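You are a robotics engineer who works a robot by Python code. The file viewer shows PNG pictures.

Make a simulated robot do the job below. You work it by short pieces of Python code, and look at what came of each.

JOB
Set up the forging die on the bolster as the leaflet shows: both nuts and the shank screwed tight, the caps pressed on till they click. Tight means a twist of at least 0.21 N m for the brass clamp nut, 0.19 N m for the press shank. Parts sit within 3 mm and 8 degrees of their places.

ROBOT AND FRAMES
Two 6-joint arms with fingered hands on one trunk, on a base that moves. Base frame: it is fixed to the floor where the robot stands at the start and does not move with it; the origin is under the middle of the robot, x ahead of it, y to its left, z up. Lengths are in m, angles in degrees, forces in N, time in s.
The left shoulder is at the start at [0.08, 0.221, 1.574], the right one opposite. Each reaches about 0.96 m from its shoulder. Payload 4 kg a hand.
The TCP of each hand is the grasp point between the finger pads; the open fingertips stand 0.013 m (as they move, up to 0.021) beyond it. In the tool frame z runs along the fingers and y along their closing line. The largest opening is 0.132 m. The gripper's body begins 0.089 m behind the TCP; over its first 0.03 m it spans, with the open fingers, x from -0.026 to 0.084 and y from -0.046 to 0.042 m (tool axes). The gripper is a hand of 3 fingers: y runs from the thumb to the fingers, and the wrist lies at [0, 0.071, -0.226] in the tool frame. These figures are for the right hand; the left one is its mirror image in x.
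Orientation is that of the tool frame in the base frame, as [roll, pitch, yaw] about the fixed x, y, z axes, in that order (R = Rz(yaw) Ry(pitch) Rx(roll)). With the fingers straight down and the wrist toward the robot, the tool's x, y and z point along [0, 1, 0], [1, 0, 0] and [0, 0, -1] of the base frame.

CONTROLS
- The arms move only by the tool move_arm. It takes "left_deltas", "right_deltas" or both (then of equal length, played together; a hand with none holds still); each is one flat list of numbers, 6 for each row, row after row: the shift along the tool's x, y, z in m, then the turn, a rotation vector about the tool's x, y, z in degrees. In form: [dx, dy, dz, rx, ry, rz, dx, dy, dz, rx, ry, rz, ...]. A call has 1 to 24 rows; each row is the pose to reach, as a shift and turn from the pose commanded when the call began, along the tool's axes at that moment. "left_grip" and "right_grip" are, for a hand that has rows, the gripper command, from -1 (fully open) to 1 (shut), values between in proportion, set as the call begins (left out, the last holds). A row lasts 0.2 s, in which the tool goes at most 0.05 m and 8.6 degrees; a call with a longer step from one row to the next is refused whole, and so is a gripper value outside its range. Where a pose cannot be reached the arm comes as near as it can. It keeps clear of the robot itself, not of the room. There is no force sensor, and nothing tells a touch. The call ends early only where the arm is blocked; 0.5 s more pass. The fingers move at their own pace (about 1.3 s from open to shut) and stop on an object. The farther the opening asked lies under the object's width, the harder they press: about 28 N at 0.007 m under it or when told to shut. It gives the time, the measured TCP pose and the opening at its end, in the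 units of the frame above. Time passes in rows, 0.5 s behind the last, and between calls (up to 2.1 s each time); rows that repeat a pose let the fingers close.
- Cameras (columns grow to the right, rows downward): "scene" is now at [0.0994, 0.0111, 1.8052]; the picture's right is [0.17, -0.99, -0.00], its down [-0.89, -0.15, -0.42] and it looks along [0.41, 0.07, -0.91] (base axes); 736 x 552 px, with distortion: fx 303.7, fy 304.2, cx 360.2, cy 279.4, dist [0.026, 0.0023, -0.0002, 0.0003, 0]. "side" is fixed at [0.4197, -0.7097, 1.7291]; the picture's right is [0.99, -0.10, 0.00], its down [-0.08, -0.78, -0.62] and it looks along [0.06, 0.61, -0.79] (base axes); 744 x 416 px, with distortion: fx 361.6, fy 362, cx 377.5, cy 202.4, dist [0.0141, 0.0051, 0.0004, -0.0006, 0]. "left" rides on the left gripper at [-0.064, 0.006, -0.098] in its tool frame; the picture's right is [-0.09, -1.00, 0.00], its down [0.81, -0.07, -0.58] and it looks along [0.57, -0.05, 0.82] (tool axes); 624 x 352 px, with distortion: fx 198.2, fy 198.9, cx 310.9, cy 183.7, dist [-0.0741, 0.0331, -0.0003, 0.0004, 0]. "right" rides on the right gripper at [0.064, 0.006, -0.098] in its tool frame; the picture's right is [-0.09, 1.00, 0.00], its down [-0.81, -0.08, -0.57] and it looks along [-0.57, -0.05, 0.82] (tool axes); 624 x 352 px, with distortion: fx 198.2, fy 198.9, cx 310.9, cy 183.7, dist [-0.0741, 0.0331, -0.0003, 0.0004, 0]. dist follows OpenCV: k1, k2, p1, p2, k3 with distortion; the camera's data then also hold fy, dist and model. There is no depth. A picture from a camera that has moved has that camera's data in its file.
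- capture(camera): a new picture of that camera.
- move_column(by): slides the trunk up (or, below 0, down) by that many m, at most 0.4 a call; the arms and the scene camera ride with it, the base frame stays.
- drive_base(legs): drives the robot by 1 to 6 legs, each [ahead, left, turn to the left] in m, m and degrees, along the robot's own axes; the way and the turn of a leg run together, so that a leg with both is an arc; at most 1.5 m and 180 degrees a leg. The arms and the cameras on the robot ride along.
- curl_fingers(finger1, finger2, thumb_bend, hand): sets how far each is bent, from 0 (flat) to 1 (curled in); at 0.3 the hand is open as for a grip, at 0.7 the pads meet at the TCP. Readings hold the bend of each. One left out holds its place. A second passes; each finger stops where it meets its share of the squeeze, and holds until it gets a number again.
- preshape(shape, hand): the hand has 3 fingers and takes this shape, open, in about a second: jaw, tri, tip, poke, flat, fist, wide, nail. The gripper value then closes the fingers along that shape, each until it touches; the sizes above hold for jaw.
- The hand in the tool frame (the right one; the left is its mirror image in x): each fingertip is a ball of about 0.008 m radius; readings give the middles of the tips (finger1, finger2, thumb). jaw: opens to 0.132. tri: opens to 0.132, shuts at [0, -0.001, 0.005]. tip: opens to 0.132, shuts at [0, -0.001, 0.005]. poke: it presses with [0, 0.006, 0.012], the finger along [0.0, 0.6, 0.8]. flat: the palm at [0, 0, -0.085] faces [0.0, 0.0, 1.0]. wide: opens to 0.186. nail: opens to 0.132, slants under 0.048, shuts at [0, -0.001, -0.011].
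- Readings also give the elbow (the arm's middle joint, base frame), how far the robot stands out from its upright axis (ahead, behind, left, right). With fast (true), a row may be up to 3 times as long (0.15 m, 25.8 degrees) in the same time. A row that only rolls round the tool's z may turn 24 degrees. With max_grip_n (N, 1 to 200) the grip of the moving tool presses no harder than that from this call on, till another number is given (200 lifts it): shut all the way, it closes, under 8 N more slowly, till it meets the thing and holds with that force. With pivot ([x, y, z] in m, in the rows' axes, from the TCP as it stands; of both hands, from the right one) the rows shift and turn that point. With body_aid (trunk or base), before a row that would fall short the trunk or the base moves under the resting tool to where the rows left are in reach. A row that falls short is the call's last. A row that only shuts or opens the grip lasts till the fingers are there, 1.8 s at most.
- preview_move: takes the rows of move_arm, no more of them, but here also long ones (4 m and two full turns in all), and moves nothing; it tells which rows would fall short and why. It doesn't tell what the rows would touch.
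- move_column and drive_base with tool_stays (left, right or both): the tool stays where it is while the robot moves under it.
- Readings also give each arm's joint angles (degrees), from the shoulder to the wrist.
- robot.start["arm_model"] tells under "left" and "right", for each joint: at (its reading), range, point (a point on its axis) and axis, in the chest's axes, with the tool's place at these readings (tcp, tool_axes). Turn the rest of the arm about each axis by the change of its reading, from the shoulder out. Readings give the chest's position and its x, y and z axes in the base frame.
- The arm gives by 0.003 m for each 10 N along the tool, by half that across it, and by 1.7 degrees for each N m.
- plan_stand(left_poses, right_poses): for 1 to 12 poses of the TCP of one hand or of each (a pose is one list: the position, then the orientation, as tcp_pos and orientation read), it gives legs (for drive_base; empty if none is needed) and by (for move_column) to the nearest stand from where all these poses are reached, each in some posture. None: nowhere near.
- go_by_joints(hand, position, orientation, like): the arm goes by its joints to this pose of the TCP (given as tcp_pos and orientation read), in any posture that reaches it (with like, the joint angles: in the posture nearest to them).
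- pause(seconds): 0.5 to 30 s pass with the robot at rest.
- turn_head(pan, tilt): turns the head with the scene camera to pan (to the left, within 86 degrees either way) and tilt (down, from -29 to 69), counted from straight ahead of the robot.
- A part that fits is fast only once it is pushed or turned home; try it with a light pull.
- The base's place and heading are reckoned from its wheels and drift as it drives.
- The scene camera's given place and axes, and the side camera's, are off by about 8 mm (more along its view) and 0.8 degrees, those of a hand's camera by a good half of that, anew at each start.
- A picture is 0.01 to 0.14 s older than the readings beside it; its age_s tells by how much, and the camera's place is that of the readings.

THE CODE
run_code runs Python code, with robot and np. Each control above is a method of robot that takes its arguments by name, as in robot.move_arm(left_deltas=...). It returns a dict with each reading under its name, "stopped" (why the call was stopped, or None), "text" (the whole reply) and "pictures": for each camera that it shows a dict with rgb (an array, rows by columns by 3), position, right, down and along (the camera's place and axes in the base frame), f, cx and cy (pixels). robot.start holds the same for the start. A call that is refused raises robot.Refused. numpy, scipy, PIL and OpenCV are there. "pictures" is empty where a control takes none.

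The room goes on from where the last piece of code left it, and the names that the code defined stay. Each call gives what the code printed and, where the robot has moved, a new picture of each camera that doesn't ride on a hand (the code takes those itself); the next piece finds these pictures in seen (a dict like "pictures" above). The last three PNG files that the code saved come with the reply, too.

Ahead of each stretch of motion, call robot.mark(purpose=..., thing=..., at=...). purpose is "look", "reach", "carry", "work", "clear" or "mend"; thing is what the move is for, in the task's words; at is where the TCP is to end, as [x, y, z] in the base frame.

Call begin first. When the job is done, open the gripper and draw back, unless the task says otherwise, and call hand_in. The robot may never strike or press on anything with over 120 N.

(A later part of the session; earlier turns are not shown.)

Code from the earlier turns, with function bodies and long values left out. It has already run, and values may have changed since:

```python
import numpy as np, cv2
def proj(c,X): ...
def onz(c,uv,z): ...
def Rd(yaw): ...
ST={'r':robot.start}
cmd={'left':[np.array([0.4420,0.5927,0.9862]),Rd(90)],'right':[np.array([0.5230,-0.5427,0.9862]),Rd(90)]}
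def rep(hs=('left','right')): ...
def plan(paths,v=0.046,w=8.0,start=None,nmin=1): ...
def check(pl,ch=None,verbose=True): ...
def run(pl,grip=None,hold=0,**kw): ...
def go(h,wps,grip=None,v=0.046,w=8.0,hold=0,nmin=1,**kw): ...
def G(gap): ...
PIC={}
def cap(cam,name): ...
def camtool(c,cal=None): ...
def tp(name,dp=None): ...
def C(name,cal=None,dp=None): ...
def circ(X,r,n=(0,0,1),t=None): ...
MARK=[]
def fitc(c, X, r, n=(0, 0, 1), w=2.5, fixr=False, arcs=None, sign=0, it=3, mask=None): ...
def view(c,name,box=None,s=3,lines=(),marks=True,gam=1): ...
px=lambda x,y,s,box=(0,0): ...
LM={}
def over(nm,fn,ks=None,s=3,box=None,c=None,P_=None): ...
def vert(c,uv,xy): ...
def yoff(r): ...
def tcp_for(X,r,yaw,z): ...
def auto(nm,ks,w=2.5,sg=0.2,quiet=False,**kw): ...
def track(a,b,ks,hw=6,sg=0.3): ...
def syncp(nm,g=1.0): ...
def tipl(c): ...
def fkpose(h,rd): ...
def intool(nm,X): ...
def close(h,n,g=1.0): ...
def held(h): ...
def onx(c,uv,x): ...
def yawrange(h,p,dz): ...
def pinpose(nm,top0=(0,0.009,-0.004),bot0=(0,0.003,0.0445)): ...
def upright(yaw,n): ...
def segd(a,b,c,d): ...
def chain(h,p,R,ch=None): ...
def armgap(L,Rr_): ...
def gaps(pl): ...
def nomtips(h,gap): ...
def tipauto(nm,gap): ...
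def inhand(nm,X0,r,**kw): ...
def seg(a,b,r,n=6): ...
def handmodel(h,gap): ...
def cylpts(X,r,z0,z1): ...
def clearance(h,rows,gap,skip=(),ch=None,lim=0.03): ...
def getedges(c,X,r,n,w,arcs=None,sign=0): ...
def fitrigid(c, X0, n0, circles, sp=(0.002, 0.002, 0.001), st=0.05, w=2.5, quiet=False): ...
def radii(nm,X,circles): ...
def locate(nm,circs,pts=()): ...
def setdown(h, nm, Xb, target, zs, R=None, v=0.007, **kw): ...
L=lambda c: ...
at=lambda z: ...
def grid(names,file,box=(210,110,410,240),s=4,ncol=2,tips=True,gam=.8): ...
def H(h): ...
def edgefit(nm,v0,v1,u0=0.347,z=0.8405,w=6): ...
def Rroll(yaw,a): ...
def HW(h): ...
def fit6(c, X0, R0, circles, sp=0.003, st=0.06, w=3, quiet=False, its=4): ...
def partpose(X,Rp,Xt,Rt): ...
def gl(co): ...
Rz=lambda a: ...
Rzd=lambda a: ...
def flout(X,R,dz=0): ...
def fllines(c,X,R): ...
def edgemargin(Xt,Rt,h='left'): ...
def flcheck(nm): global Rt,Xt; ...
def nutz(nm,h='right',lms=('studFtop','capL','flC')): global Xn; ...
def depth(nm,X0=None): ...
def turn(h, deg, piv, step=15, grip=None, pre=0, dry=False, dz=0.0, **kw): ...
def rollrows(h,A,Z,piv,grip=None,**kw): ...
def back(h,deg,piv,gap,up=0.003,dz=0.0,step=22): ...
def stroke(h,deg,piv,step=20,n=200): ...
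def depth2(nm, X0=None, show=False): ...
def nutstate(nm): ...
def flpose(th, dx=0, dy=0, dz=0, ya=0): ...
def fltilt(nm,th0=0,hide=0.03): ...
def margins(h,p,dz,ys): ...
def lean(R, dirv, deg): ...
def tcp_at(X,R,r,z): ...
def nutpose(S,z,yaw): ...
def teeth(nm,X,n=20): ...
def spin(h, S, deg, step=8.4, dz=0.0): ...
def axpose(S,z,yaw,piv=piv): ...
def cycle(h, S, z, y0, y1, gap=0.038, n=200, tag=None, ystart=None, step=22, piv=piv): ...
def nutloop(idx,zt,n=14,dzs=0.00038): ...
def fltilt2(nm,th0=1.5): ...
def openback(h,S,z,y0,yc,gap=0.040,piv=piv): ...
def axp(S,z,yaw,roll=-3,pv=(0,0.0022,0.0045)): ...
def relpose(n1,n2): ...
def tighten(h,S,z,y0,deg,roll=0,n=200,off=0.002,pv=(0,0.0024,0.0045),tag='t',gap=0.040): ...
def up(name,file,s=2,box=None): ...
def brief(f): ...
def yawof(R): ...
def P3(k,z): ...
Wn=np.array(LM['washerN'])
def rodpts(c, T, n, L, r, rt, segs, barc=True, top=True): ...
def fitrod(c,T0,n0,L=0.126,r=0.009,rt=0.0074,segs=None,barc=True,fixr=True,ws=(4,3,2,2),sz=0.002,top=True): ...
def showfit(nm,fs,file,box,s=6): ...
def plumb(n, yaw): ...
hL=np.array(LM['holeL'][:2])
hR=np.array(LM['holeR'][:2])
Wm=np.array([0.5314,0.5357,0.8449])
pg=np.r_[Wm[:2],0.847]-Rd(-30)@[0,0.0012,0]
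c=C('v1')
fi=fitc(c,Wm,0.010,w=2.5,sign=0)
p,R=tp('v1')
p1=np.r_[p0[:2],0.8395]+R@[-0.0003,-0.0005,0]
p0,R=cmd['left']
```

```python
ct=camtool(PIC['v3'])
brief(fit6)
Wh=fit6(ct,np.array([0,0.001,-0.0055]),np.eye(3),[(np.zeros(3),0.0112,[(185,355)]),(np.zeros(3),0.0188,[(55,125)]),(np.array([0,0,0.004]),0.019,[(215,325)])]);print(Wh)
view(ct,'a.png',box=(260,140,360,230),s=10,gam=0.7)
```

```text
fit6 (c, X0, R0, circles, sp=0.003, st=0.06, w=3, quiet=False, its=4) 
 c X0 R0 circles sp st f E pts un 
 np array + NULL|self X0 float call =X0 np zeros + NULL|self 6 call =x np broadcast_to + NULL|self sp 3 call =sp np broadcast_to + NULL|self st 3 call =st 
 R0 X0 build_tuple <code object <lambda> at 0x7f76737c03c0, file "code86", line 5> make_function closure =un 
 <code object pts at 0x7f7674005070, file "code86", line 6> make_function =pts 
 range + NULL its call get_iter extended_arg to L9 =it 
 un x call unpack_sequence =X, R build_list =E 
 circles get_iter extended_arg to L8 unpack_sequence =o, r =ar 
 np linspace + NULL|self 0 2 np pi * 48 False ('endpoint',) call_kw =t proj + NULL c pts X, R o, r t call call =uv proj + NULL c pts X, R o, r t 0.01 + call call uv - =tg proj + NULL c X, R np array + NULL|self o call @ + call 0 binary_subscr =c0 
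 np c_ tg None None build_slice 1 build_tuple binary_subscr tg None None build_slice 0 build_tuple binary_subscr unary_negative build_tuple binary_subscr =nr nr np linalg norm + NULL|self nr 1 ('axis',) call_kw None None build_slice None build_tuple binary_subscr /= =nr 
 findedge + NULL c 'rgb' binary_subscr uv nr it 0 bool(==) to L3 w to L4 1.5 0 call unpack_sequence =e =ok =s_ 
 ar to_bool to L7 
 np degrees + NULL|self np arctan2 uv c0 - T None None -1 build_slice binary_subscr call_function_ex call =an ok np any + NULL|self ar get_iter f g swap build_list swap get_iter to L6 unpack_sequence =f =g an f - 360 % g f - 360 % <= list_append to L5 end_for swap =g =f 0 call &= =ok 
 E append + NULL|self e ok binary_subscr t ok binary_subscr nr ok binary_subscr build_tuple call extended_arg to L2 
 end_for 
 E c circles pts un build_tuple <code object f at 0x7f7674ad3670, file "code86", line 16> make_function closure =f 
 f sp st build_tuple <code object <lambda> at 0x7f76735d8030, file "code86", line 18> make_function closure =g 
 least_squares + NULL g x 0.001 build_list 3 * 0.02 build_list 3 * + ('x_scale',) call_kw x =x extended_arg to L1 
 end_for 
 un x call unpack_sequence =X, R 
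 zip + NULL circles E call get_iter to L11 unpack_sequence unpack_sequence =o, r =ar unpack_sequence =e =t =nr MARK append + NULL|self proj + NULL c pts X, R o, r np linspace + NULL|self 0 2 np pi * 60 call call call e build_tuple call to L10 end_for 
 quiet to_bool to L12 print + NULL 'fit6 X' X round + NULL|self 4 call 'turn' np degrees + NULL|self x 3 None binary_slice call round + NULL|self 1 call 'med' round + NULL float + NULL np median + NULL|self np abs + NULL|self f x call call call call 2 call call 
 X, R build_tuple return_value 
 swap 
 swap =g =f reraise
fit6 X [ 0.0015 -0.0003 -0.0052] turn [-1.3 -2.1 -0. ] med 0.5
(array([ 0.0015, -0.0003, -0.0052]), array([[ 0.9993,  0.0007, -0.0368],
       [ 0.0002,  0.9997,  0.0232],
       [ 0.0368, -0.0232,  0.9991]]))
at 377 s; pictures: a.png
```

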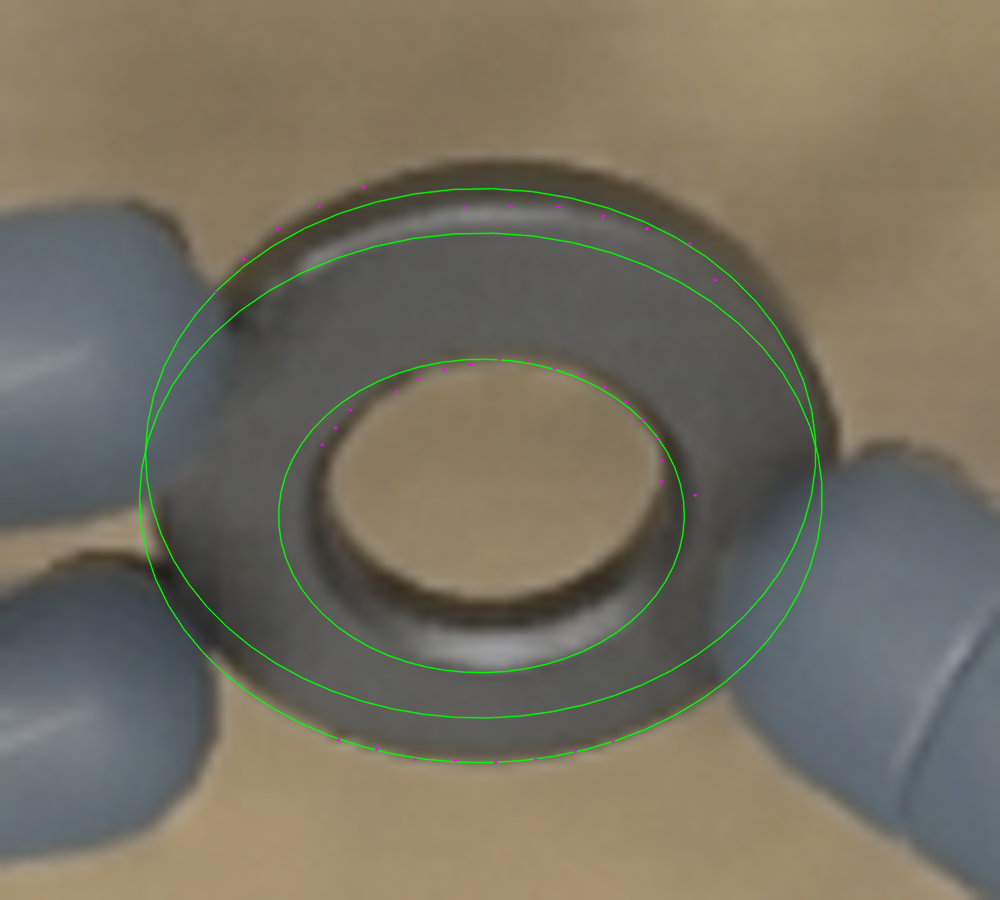

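```python
MARK.clear()
def borecentre(nm,X0,r=0.0095,dz=0.0012,w=2.5,sign=0,lo=(15,165),hi=(195,345)):
    ct=camtool(PIC[nm]);X0=np.array(X0,float)
    X,R=fit6(ct,X0,np.eye(3),[(np.array([0,0,-dz]),r,[hi]),(np.array([0,0,dz]),r,[lo])],sp=[.003,.003,.0003],st=0.005,w=w,its=5)
    return X
X0=onz(ct,px(495,480,10,(260,140)),-0.0037);print(X0)
Xw=borecentre('v3',X0)
view(ct,'a.png',box=(260,140,360,230),s=10,gam=0.7);MARK.clear()
Rh=Rd(-65)
ph=np.r_[hL,0.9745+0.007]-Rh@Xw
p0=cmd['left'][0]
w=[(p0+[-0.005,-0.02,0.06],-35,0.04,0.8),(ph+[0.012,0.05,0.014],-60,0.04,1),(ph,Rh,0,0.6)]
pl=plan({'left':w},v=0.03,w=6);assert check(pl);print(clearance('left',pl['left'],0.03))
run(pl);rep(('left',));HW('left')
cap('left','v4');c=C('v4')
ls=[proj(c,circ(LM[k],r)) for k,r in [('studNtop',.0029),('studFtop',.0029),('boltNL',.008),('boltFL',.008),('cFL',.0005),('capL',.0134),('washerN',.0107)]]+[proj(c,circ(np.r_[hL,z],r)) for z,r in((0.9745,0.0074),(0.8655,0.009))]
view(c,'b.png',box=(130,0,500,260),s=4,lines=ls)
```

```text
[-0.0006 -0.0008 -0.0037]
fit6 X [-0.0006 -0.0005 -0.0037] turn [ 0. -0. -0.] med 0.18
left 16 rows; margins [28, 24, 21, 20, 19, 18, 18, 18, 18, 19, 20, 21, 22, 23, 25, 25] max jump 6 end q [  -9.  -10.    0.  119.  -22.  -75. -147.] elbow z min 1.127
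{'pilL': -0.004}
left t 381.4 pos [0.4504 0.2044 0.9757] err mm [ 1.1  1.7 -2.1] rot [ 0.27 -0.1   0.2 ] gap 0.0264 q [-8.9, -10.2, 0.0, 119.0, -22.2, -74.9, -146.7] chest z 1.5035 stopped None
left tips above bench [145.4 145.  147.6] y [ 21.1  21.2 -21.5] gap 0.0264
at 381 s; pictures: scene, side, a.png, b.png
```

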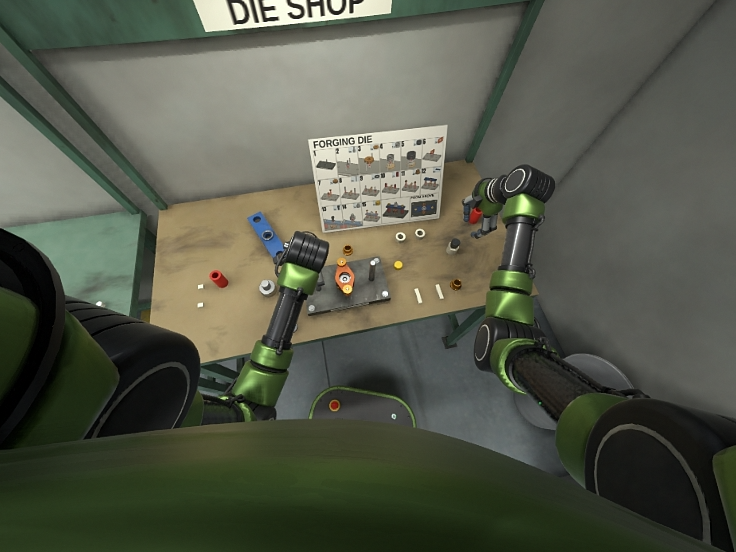

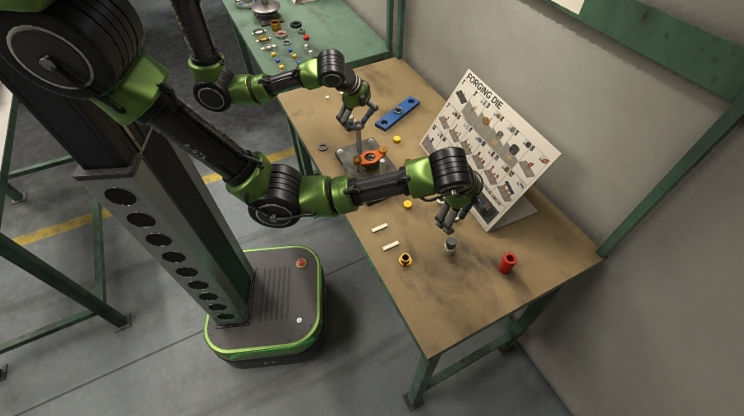

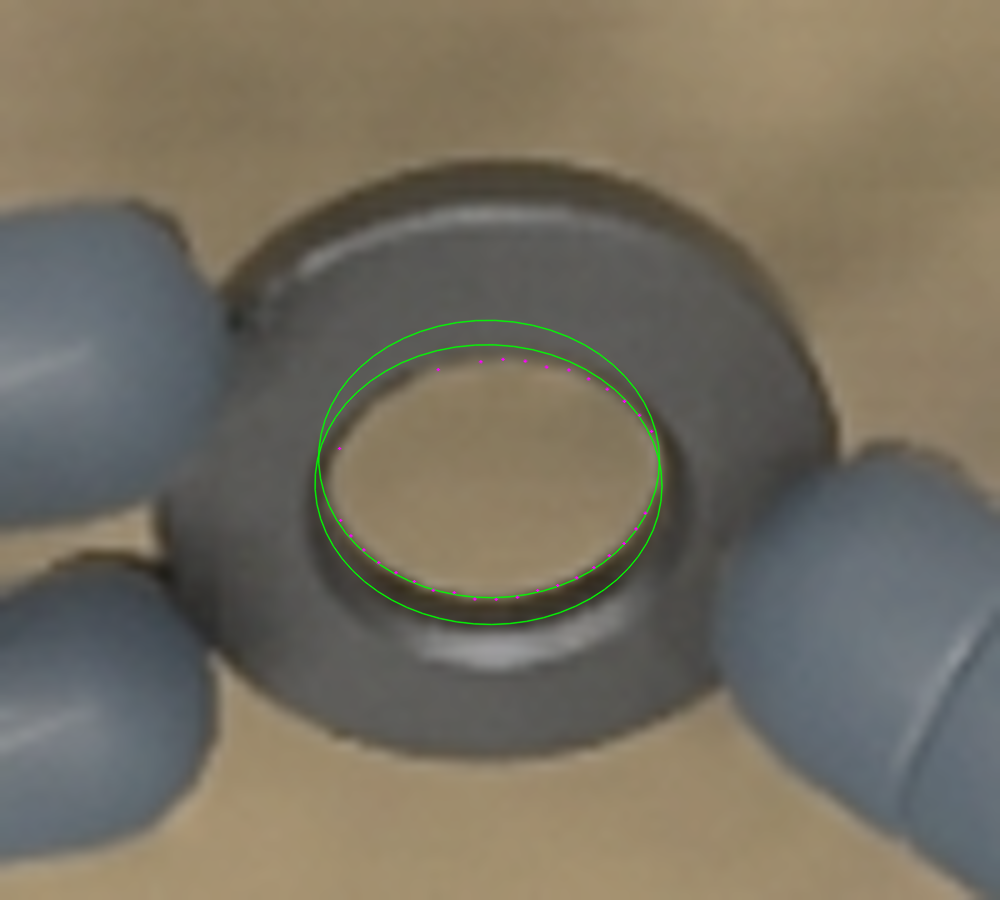

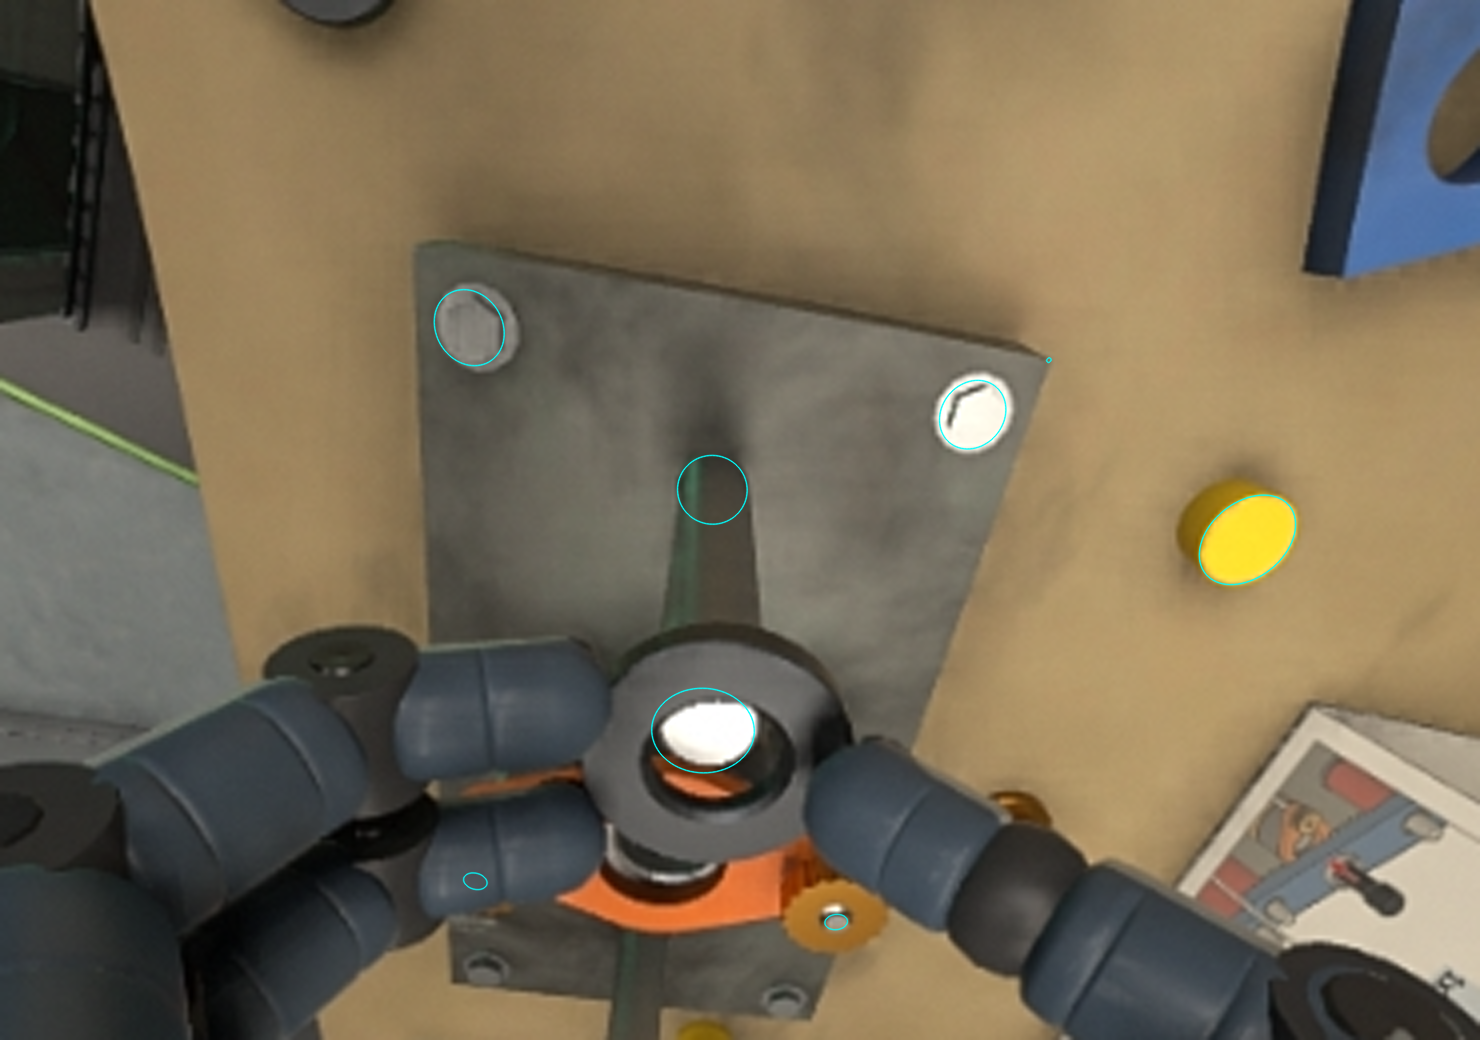

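```python
ct=camtool(PIC['v4']);p,R=tp('v4')
T0=R.T@(np.r_[hL,0.9745]-p);print('model',T0*1e3)
ft=fitc(ct,T0,0.0072,w=3,arcs=[(-10,170)],fixr=True);print(ft['X']*1e3,ft['med'])
Xw4=borecentre('v4',[-0.0004,-0.0008,-0.0037],r=0.0092,dz=0.0014,w=1.5)
view(ct,'a.png',box=(270,150,350,220),s=12,gam=0.7);MARK.clear()
F=fitrod(ct,T0,R.T@[0,0,-1.],L=0.109,r=0.0089,rt=0.0072,segs=[(1,np.linspace(.04,.10,16)),(-1,np.linspace(.04,.10,16))],barc=False,top=False,sz=0.0003)
```

```text
model [0.1379 1.3494 1.8468]
[-1.3511  0.7273  1.8468] 0.21023295230468464
fit6 X [-0.0004 -0.0005 -0.0036] turn [-0.  -0.1 -0. ] med 0.24
top [-0.2  0.5  1.8] bottom [ -0.3   1.2 110.8] tilt [-0.06  0.39] r 8.9 med [None, 0.1, None]
at 381 s; pictures: a.png
```

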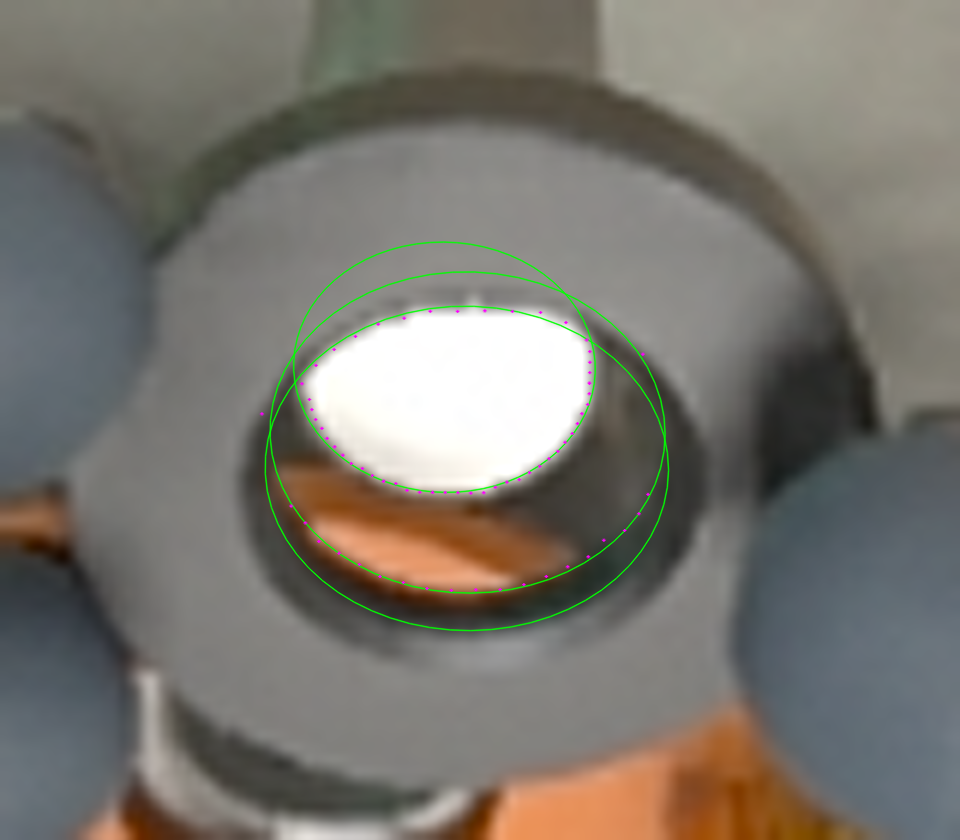

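```python
syncp('v4')
p0,R=cmd['left']
Xw=np.array([-0.0004,-0.0006,-0.0037])
top=p0+R@np.array([-0.0006,0.0007,0.003]);print(top)
Rh=Rd(-65)
def axis_at(top,hole,z,ztop=0.974,z0=0.855): 
    t=(z-z0)/(ztop-z0);return np.r_[hole+t*(top[:2]-hole),z]
w=[(axis_at(top,hL,0.977)-Rh@Xw,Rh,0,0.35),(axis_at(top,hL,0.966)-Rh@Xw,Rh,0,0.5),(axis_at(top,hL,0.955)-Rh@Xw,Rh,0,1)]
go('left',w,v=0.008);HW('left')
cap('left','v5')
grid(['v4','v5'],'a.png',box=(230,110,390,240),s=5,ncol=2)
```

```text
[0.4497 0.2044 0.9734]
left t 383.2 pos [0.4487 0.2043 0.9511] err mm [-0.6  0.6 -0.2] rot [ 0.27 -0.1   0.2 ] gap 0.0264 q [-9.0, -11.1, 0.0, 115.6, -22.8, -70.9, -144.9] chest z 1.5035 stopped None
left tips above bench [120.8 120.4 123. ] y [ 21.1  21.2 -21.5] gap 0.0264
at 383 s; pictures: scene, side, a.png
```

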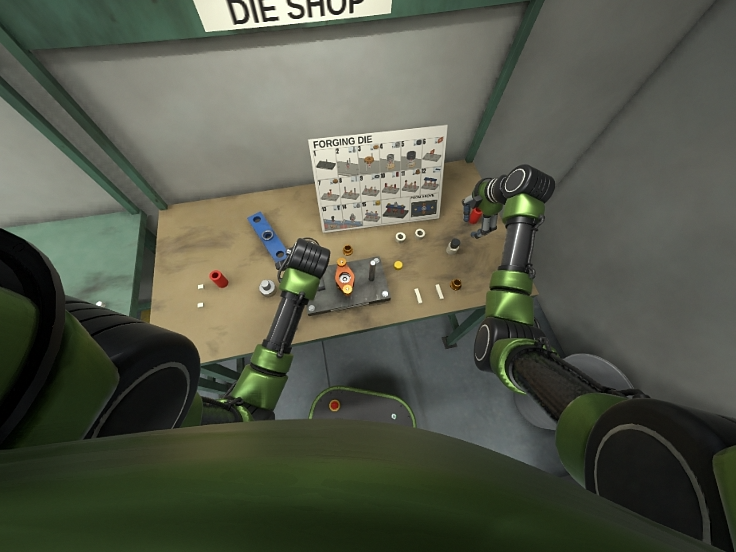

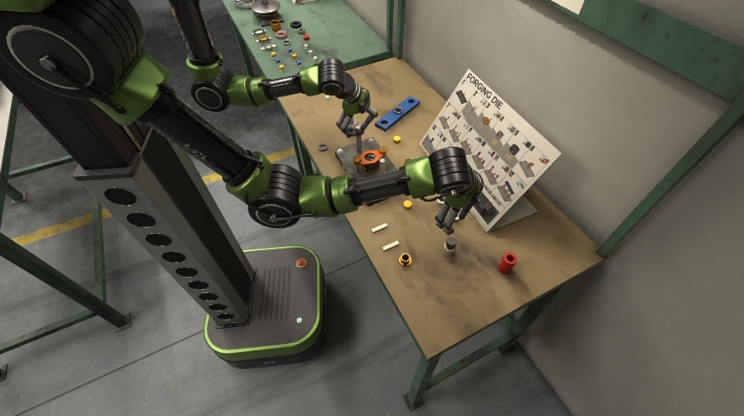

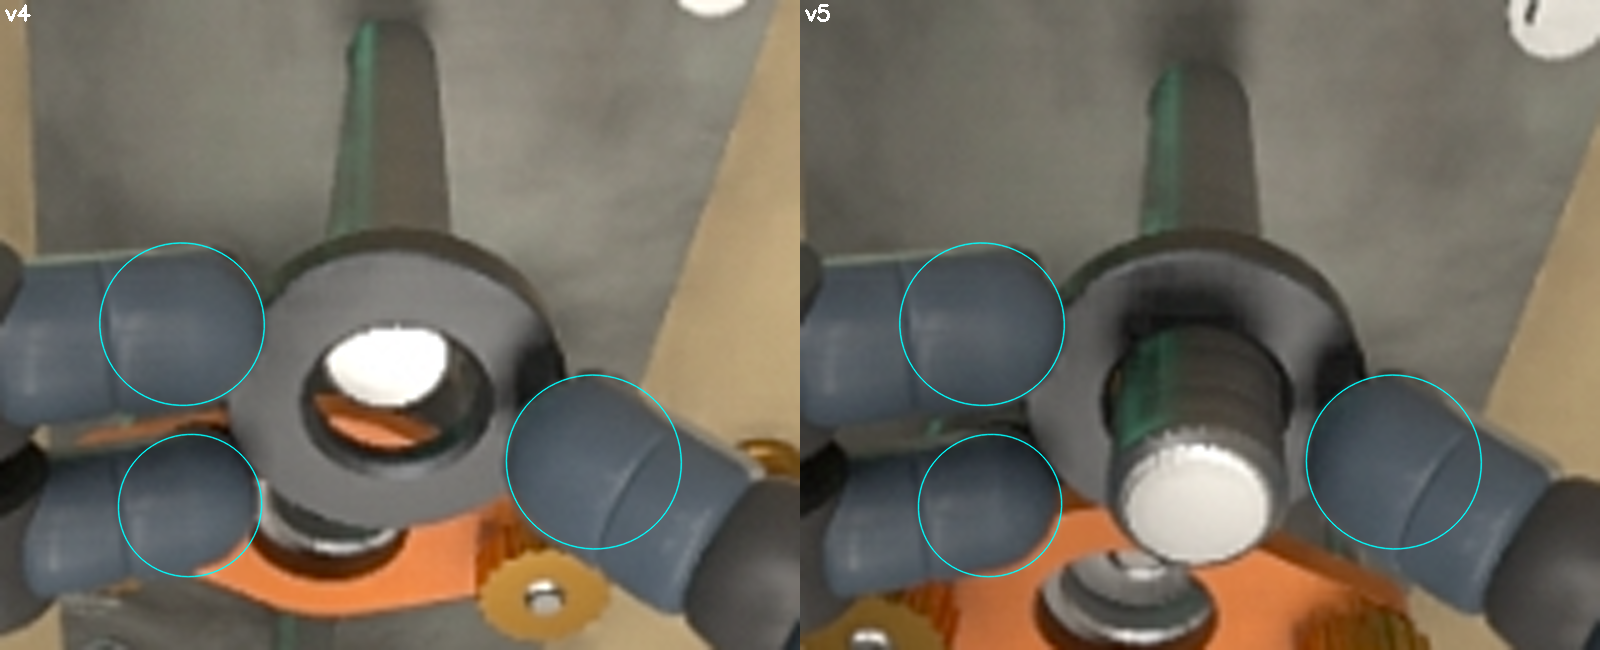

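```python
pe=axis_at(top,hL,0.8985)-Rh@Xw
go('left',[(pe+[0,0,0.01],Rh,0,1),(pe,Rh,0,0.6)],v=0.016)
cap('left','v6a')
robot.mark(purpose='clear',thing='washer',at=[float(hL[0]),float(hL[1]),0.99])
run({'left':[tuple(cmd['left'])]},{'left':G(0.048)});rep(('left',))
cap('left','v6')
grid(['v6a','v6'],'a.png',box=(210,110,410,300),s=4,ncol=2)
```

```text
left t 384.9 pos [0.4501 0.2031 0.8938] err mm [ 0.9 -0.1 -1. ] rot [ 0.27 -0.1   0.2 ] gap 0.0264 q [-9.1, -11.6, 0.0, 106.5, -24.5, -62.2, -140.6] chest z 1.5035 stopped None
left t 386.1 pos [0.4501 0.2027 0.8937] err mm [ 0.9 -0.5 -1.1] rot [ 0.27 -0.1   0.2 ] gap 0.048 q [-9.2, -11.6, 0.0, 106.5, -24.5, -62.2, -140.5] chest z 1.5035 stopped None
at 386 s; pictures: scene, side, a.png
```

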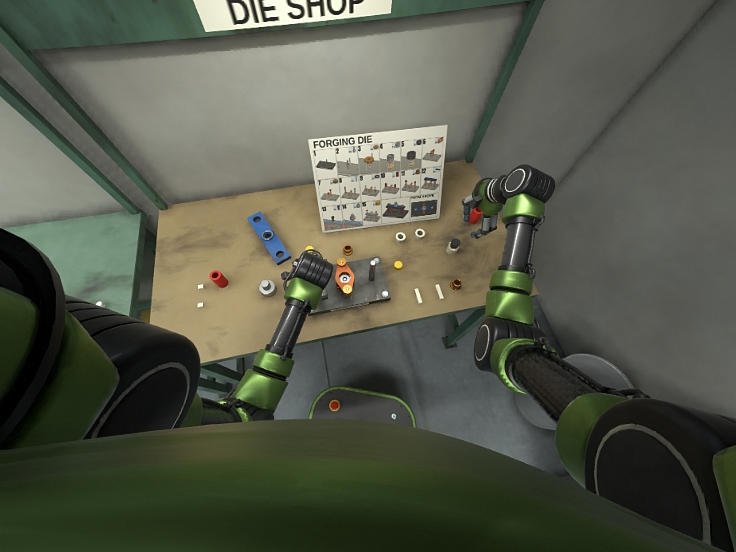

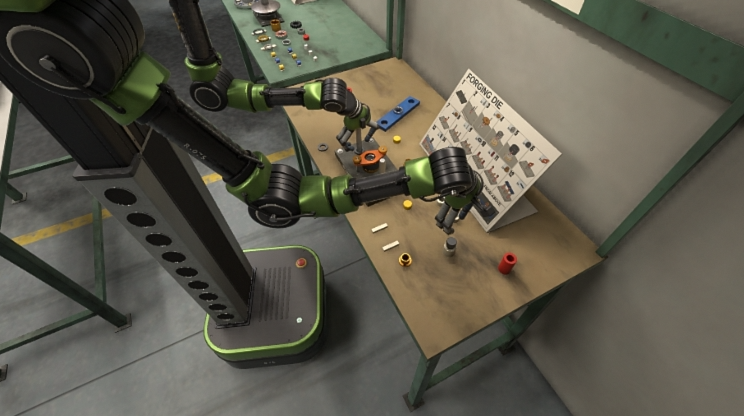

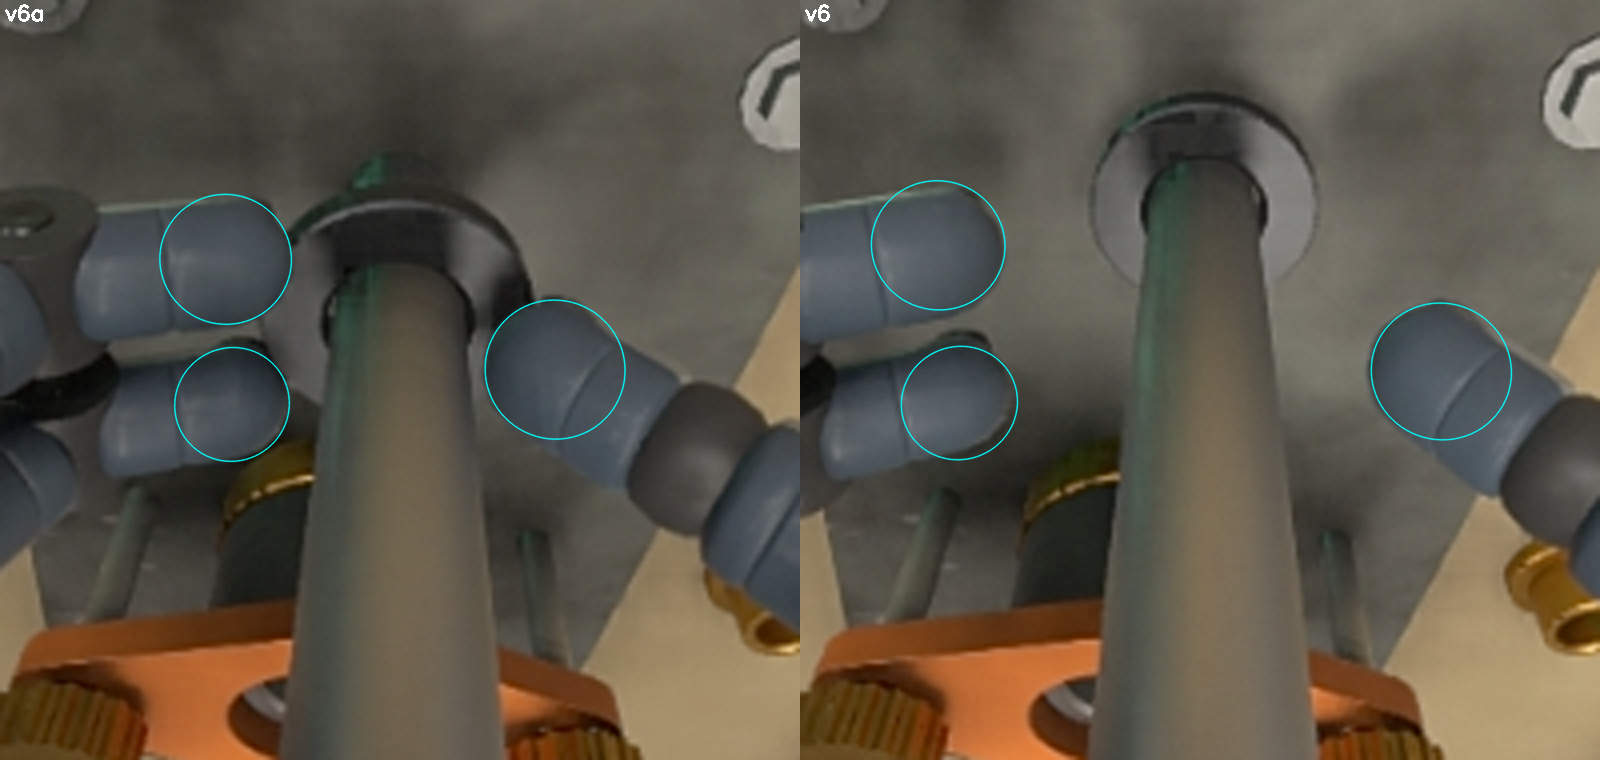

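```python
p0,R=cmd['left']
pg=np.r_[Wn[:2],0.858]
robot.mark(purpose='reach',thing='washer',at=[float(Wn[0]),float(Wn[1]),0.84])
w=[(p0+[0,0,0.022],R,0.012,0.6),(p0+[0,0,0.024]-0.05*R[:,0],R,0.025,1),(pg+[0.005,0,0.03],-48,0.02,1),(pg,-45,0,0.5)]
pl=plan({'left':w},v=0.035,w=7);assert check(pl);print(clearance('left',pl['left'],0.048))
Pq=np.array([R_.T@(np.r_[hL,0.974]-p_) for p_,R_ in pl['left']]);print((Pq*1e3).round(0)[:7])
run(pl);rep(('left',))
cap('left','v7');c=C('v7');p,R=tp('v7')
Xn=borecentre('v7',R.T@(np.r_[Wn[:2],0.8432]-p),r=0.0093,dz=0.0014);print(p+R@Xn)
view(camtool(PIC['v7']),'a.png',box=(230,110,390,230),s=6,gam=0.8);MARK.clear()
```

```text
left 8 rows; margins [30, 26, 24, 30, 30, 30, 33, 34] max jump 7 end q [  -2.  -29.    0.  113.  -34.  -59. -121.] elbow z min 1.129
{'pilL': 0.014}
[[  -0.   -0.  -68.]
 [  23.   -0.  -56.]
 [  55.   -9.  -59.]
 [  78.  -28.  -68.]
 [ 103.  -43.  -78.]
 [ 126.  -52.  -91.]
 [ 132.  -51. -108.]]
left t 388.2 pos [0.3193 0.2624 0.8582] err mm [-0.2 -0.6  0.2] rot [0.14 0.14 0.2 ] gap 0.0482 q [-2.5, -28.9, 0.0, 113.0, -33.6, -59.4, -121.4] chest z 1.5036 stopped None
fit6 X [ 0.0015 -0.0006  0.0154] turn [0.  0.1 0. ] med 0.53
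[0.3211 0.2615 0.8433]
at 388 s; pictures: scene, side, a.png
```

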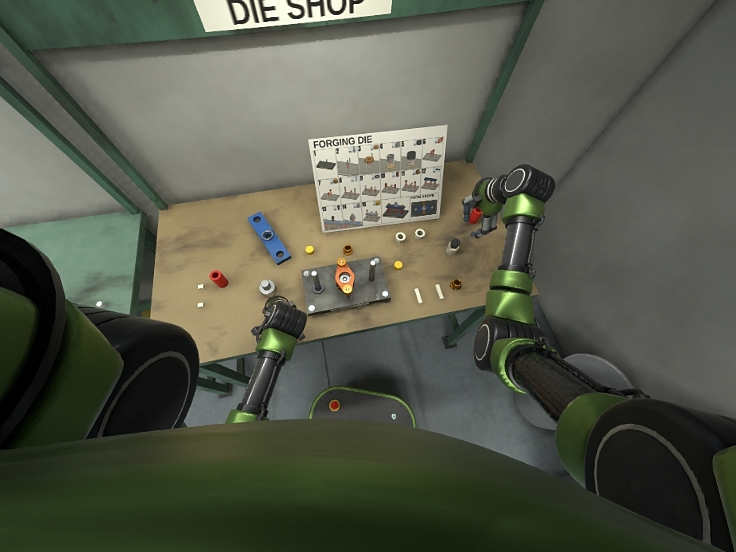

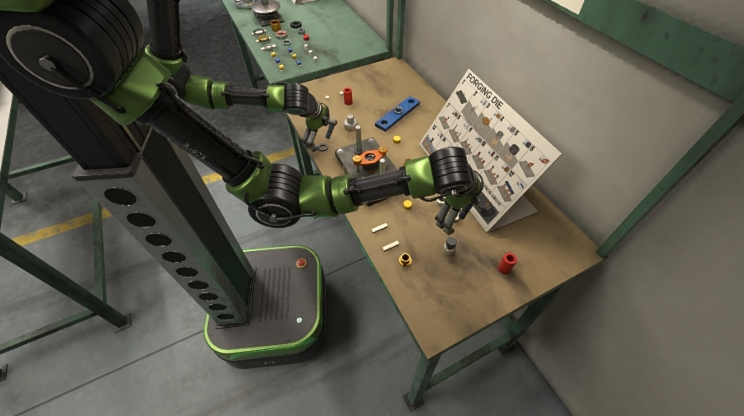

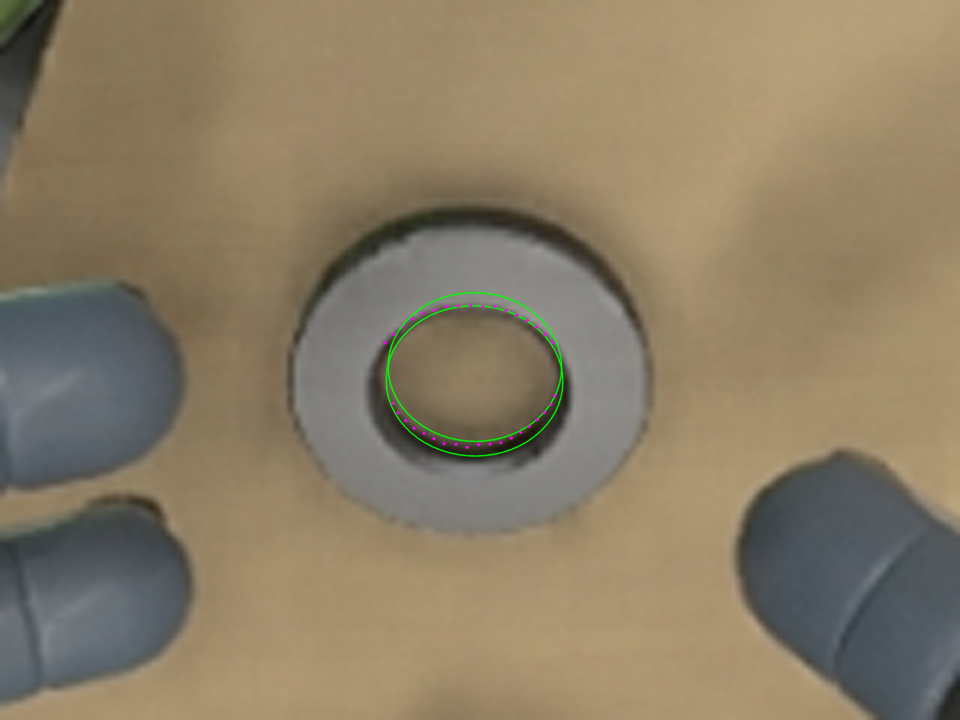

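```python
syncp('v7')
p0,R=cmd['left']
Xw0=p0+R@np.array([0.0015,-0.0003,0.0154])
Rh=Rd(-45)
p1=np.r_[Xw0[:2],0.8392]-Rh@[0,0.0005,0]
run({'left':[(p1+[0,0,0.010],Rh),(p1+[0,0,0.003],Rh),(p1,Rh)]});rep(('left',));HW('left')
close('left',5);HW('left')
cap('left','v8')
assert 0.024<ST['r']['left_finger_gap']<0.034
robot.mark(purpose='carry',thing='washer',at=[float(hR[0]),float(hR[1]),0.894])
run({'left':[(p1+[0,0,z],Rh) for z in (0.004,0.011,0.019,0.027)]});rep(('left',));HW('left')
cap('left','v9')
grid(['v8','v9'],'a.png',box=(230,130,390,240),s=5,ncol=2)
```

```text
left t 389.1 pos [0.3199 0.2612 0.839 ] err mm [-1.3 -0.5 -0.2] rot [0.07 0.21 0.2 ] gap 0.0482 q [-2.8, -27.9, 0.0, 109.1, -34.7, -57.2, -119.2] chest z 1.5036 stopped None
left tips above bench [7.7 8.4 9.8] y [ 32.   31.4 -33.3] gap 0.0482
left t 390.5 pos [0.3201 0.2611 0.8392] err mm [-1.1 -0.6  0. ] rot [0.14 0.14 0.2 ] gap 0.0289 q [-2.9, -28.0, 0.0, 109.2, -34.7, -57.2, -119.2] chest z 1.5036 stopped None
tips [[-0.0111, 0.022, -0.0114], [0.0111, 0.0219, -0.0117], [-0.0001, -0.0246, -0.0117]] [0.66, 0.67, 0.48]
left tips above bench [9.6 9.9 9.9] y [ 22.   21.9 -24.6] gap 0.0289
left t 391.8 pos [0.3199 0.2612 0.8664] err mm [-1.3 -0.5  0.2] rot [0.07 0.21 0.2 ] gap 0.0266 q [-2.8, -29.0, 0.0, 114.3, -33.3, -60.7, -121.9] chest z 1.5036 stopped None
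left tips above bench [36.6 36.7 39. ] y [ 20.9  19.4 -21.4] gap 0.0266
at 392 s; pictures: scene, side, a.png
```

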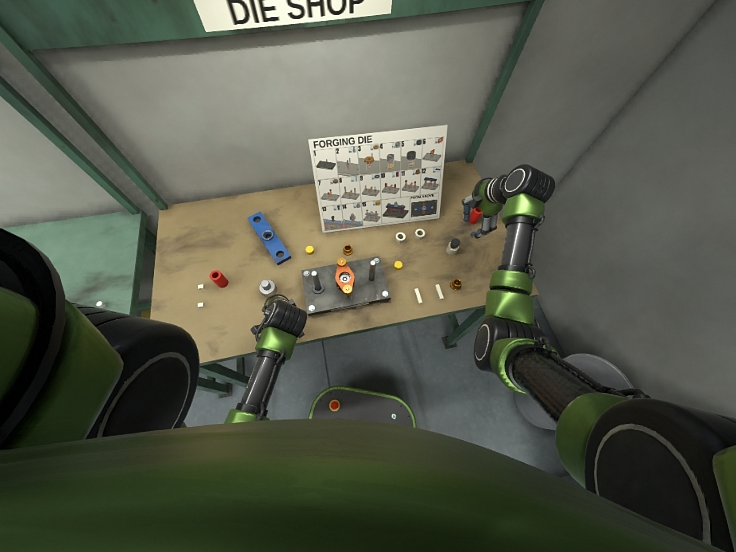

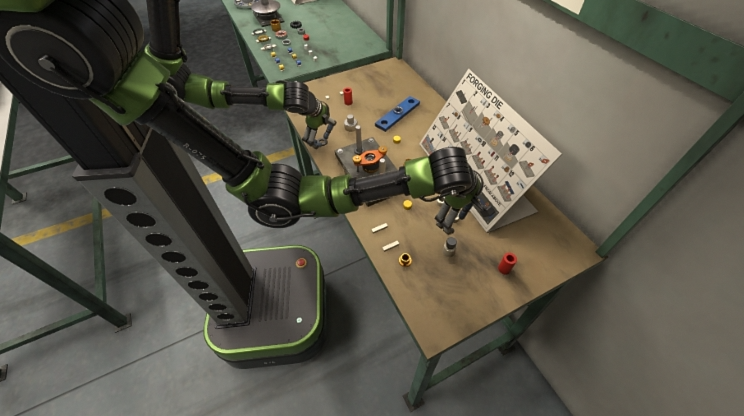

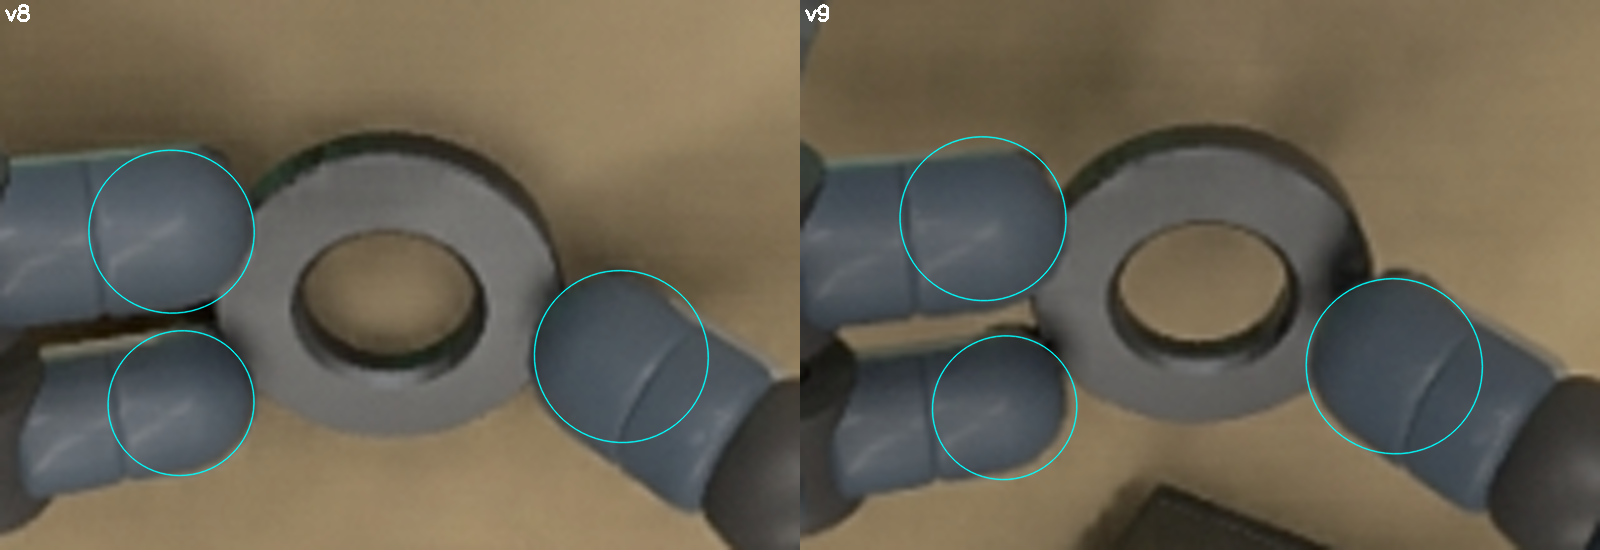

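```python
rep()
MARK.clear()
Xw=borecentre('v9',[-0.001,-0.001,-0.0034],r=0.0092,dz=0.0014,w=2);MARK.clear()
Rh=Rd(-65)
ph=np.r_[hR,0.974+0.009]-Rh@Xw
p0=cmd['left'][0]
w=[(p0+[0.012,-0.03,0.07],-50,0.04,0.8),(ph+[-0.075,0.05,0.016],-62,0.04,1),(ph+[-0.012,0.008,0.008],Rh,0.01,1),(ph,Rh,0,0.5)]
pl=plan({'left':w},v=0.03,w=6);ok=check(pl)
cl=clearance('left',pl['left'],0.04,skip=('pilR',));g=gaps({**pl,'right':[tuple(cmd['right'])]*len(pl['left'])});print(cl,g)
print(np.array([p for p,R in pl['left']]).round(3))
assert ok and g>0.12 and all(v>0.015 for v in cl.values())
run(pl);rep(('left',));HW('left')
cap('left','v10');c=C('v10')
ls=[proj(c,circ(LM[k],r)) for k,r in [('studNtop',.0029),('studFtop',.0029),('boltNR',.008),('boltFR',.008),('cFR',.0005),('capR',.0134)]]+[proj(c,circ(np.r_[hR,z],r)) for z,r in((0.974,0.0074),(0.8655,0.009))]
view(c,'b.png',box=(130,0,500,260),s=4,lines=ls)
```

```text
left t 391.8 pos [0.3199 0.2612 0.8664] err mm [-1.3 -0.5  0.2] rot [0.07 0.21 0.2 ] gap 0.0266 q [-2.8, -29.0, 0.0, 114.3, -33.3, -60.7, -121.9] chest z 1.5036 stopped None
right t 391.8 pos [ 0.6605 -0.2195  1.0114] err mm [0.5 0.5 1.4] rot [-0.25 -0.17  0.2 ] gap 0.0365 q [4.3, 23.3, 0.0, 83.6, 24.7, -75.2, 141.0] chest z 1.5036 stopped None
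fit6 X [-0.0012 -0.001  -0.0034] turn [-0.  0.  0.] med 0.17
left 14 rows; margins [31, 27, 24, 22, 22, 23, 24, 26, 28, 28, 29, 30, 32, 32] max jump 5 end q [ -29.    7.    0.  101.  -32.  -83. -129.] elbow z min 1.127
{'pilL': 0.016} 0.263
[[0.323 0.257 0.878]
 [0.327 0.248 0.899]
 [0.332 0.237 0.92 ]
 [0.342 0.221 0.937]
 [0.357 0.2   0.95 ]
 [0.373 0.178 0.959]
 [0.39  0.156 0.969]
 [0.406 0.134 0.978]
 [0.423 0.112 0.987]
 [0.443 0.092 0.992]
 [0.466 0.074 0.992]
 [0.49  0.058 0.989]
 [0.506 0.047 0.983]
 [0.511 0.044 0.98 ]]
left t 395.0 pos [0.5095 0.0435 0.9775] err mm [-1.4 -0.5 -2.1] rot [ 0.27  0.13 -0.2 ] gap 0.0265 q [-29.8, 6.6, 0.0, 101.3, -32.2, -83.1, -128.7] chest z 1.5047 stopped None
left tips above bench [147.7 147.7 150.1] y [ 20.9  19.4 -21.4] gap 0.0265
at 395 s; pictures: scene, side, b.png
```

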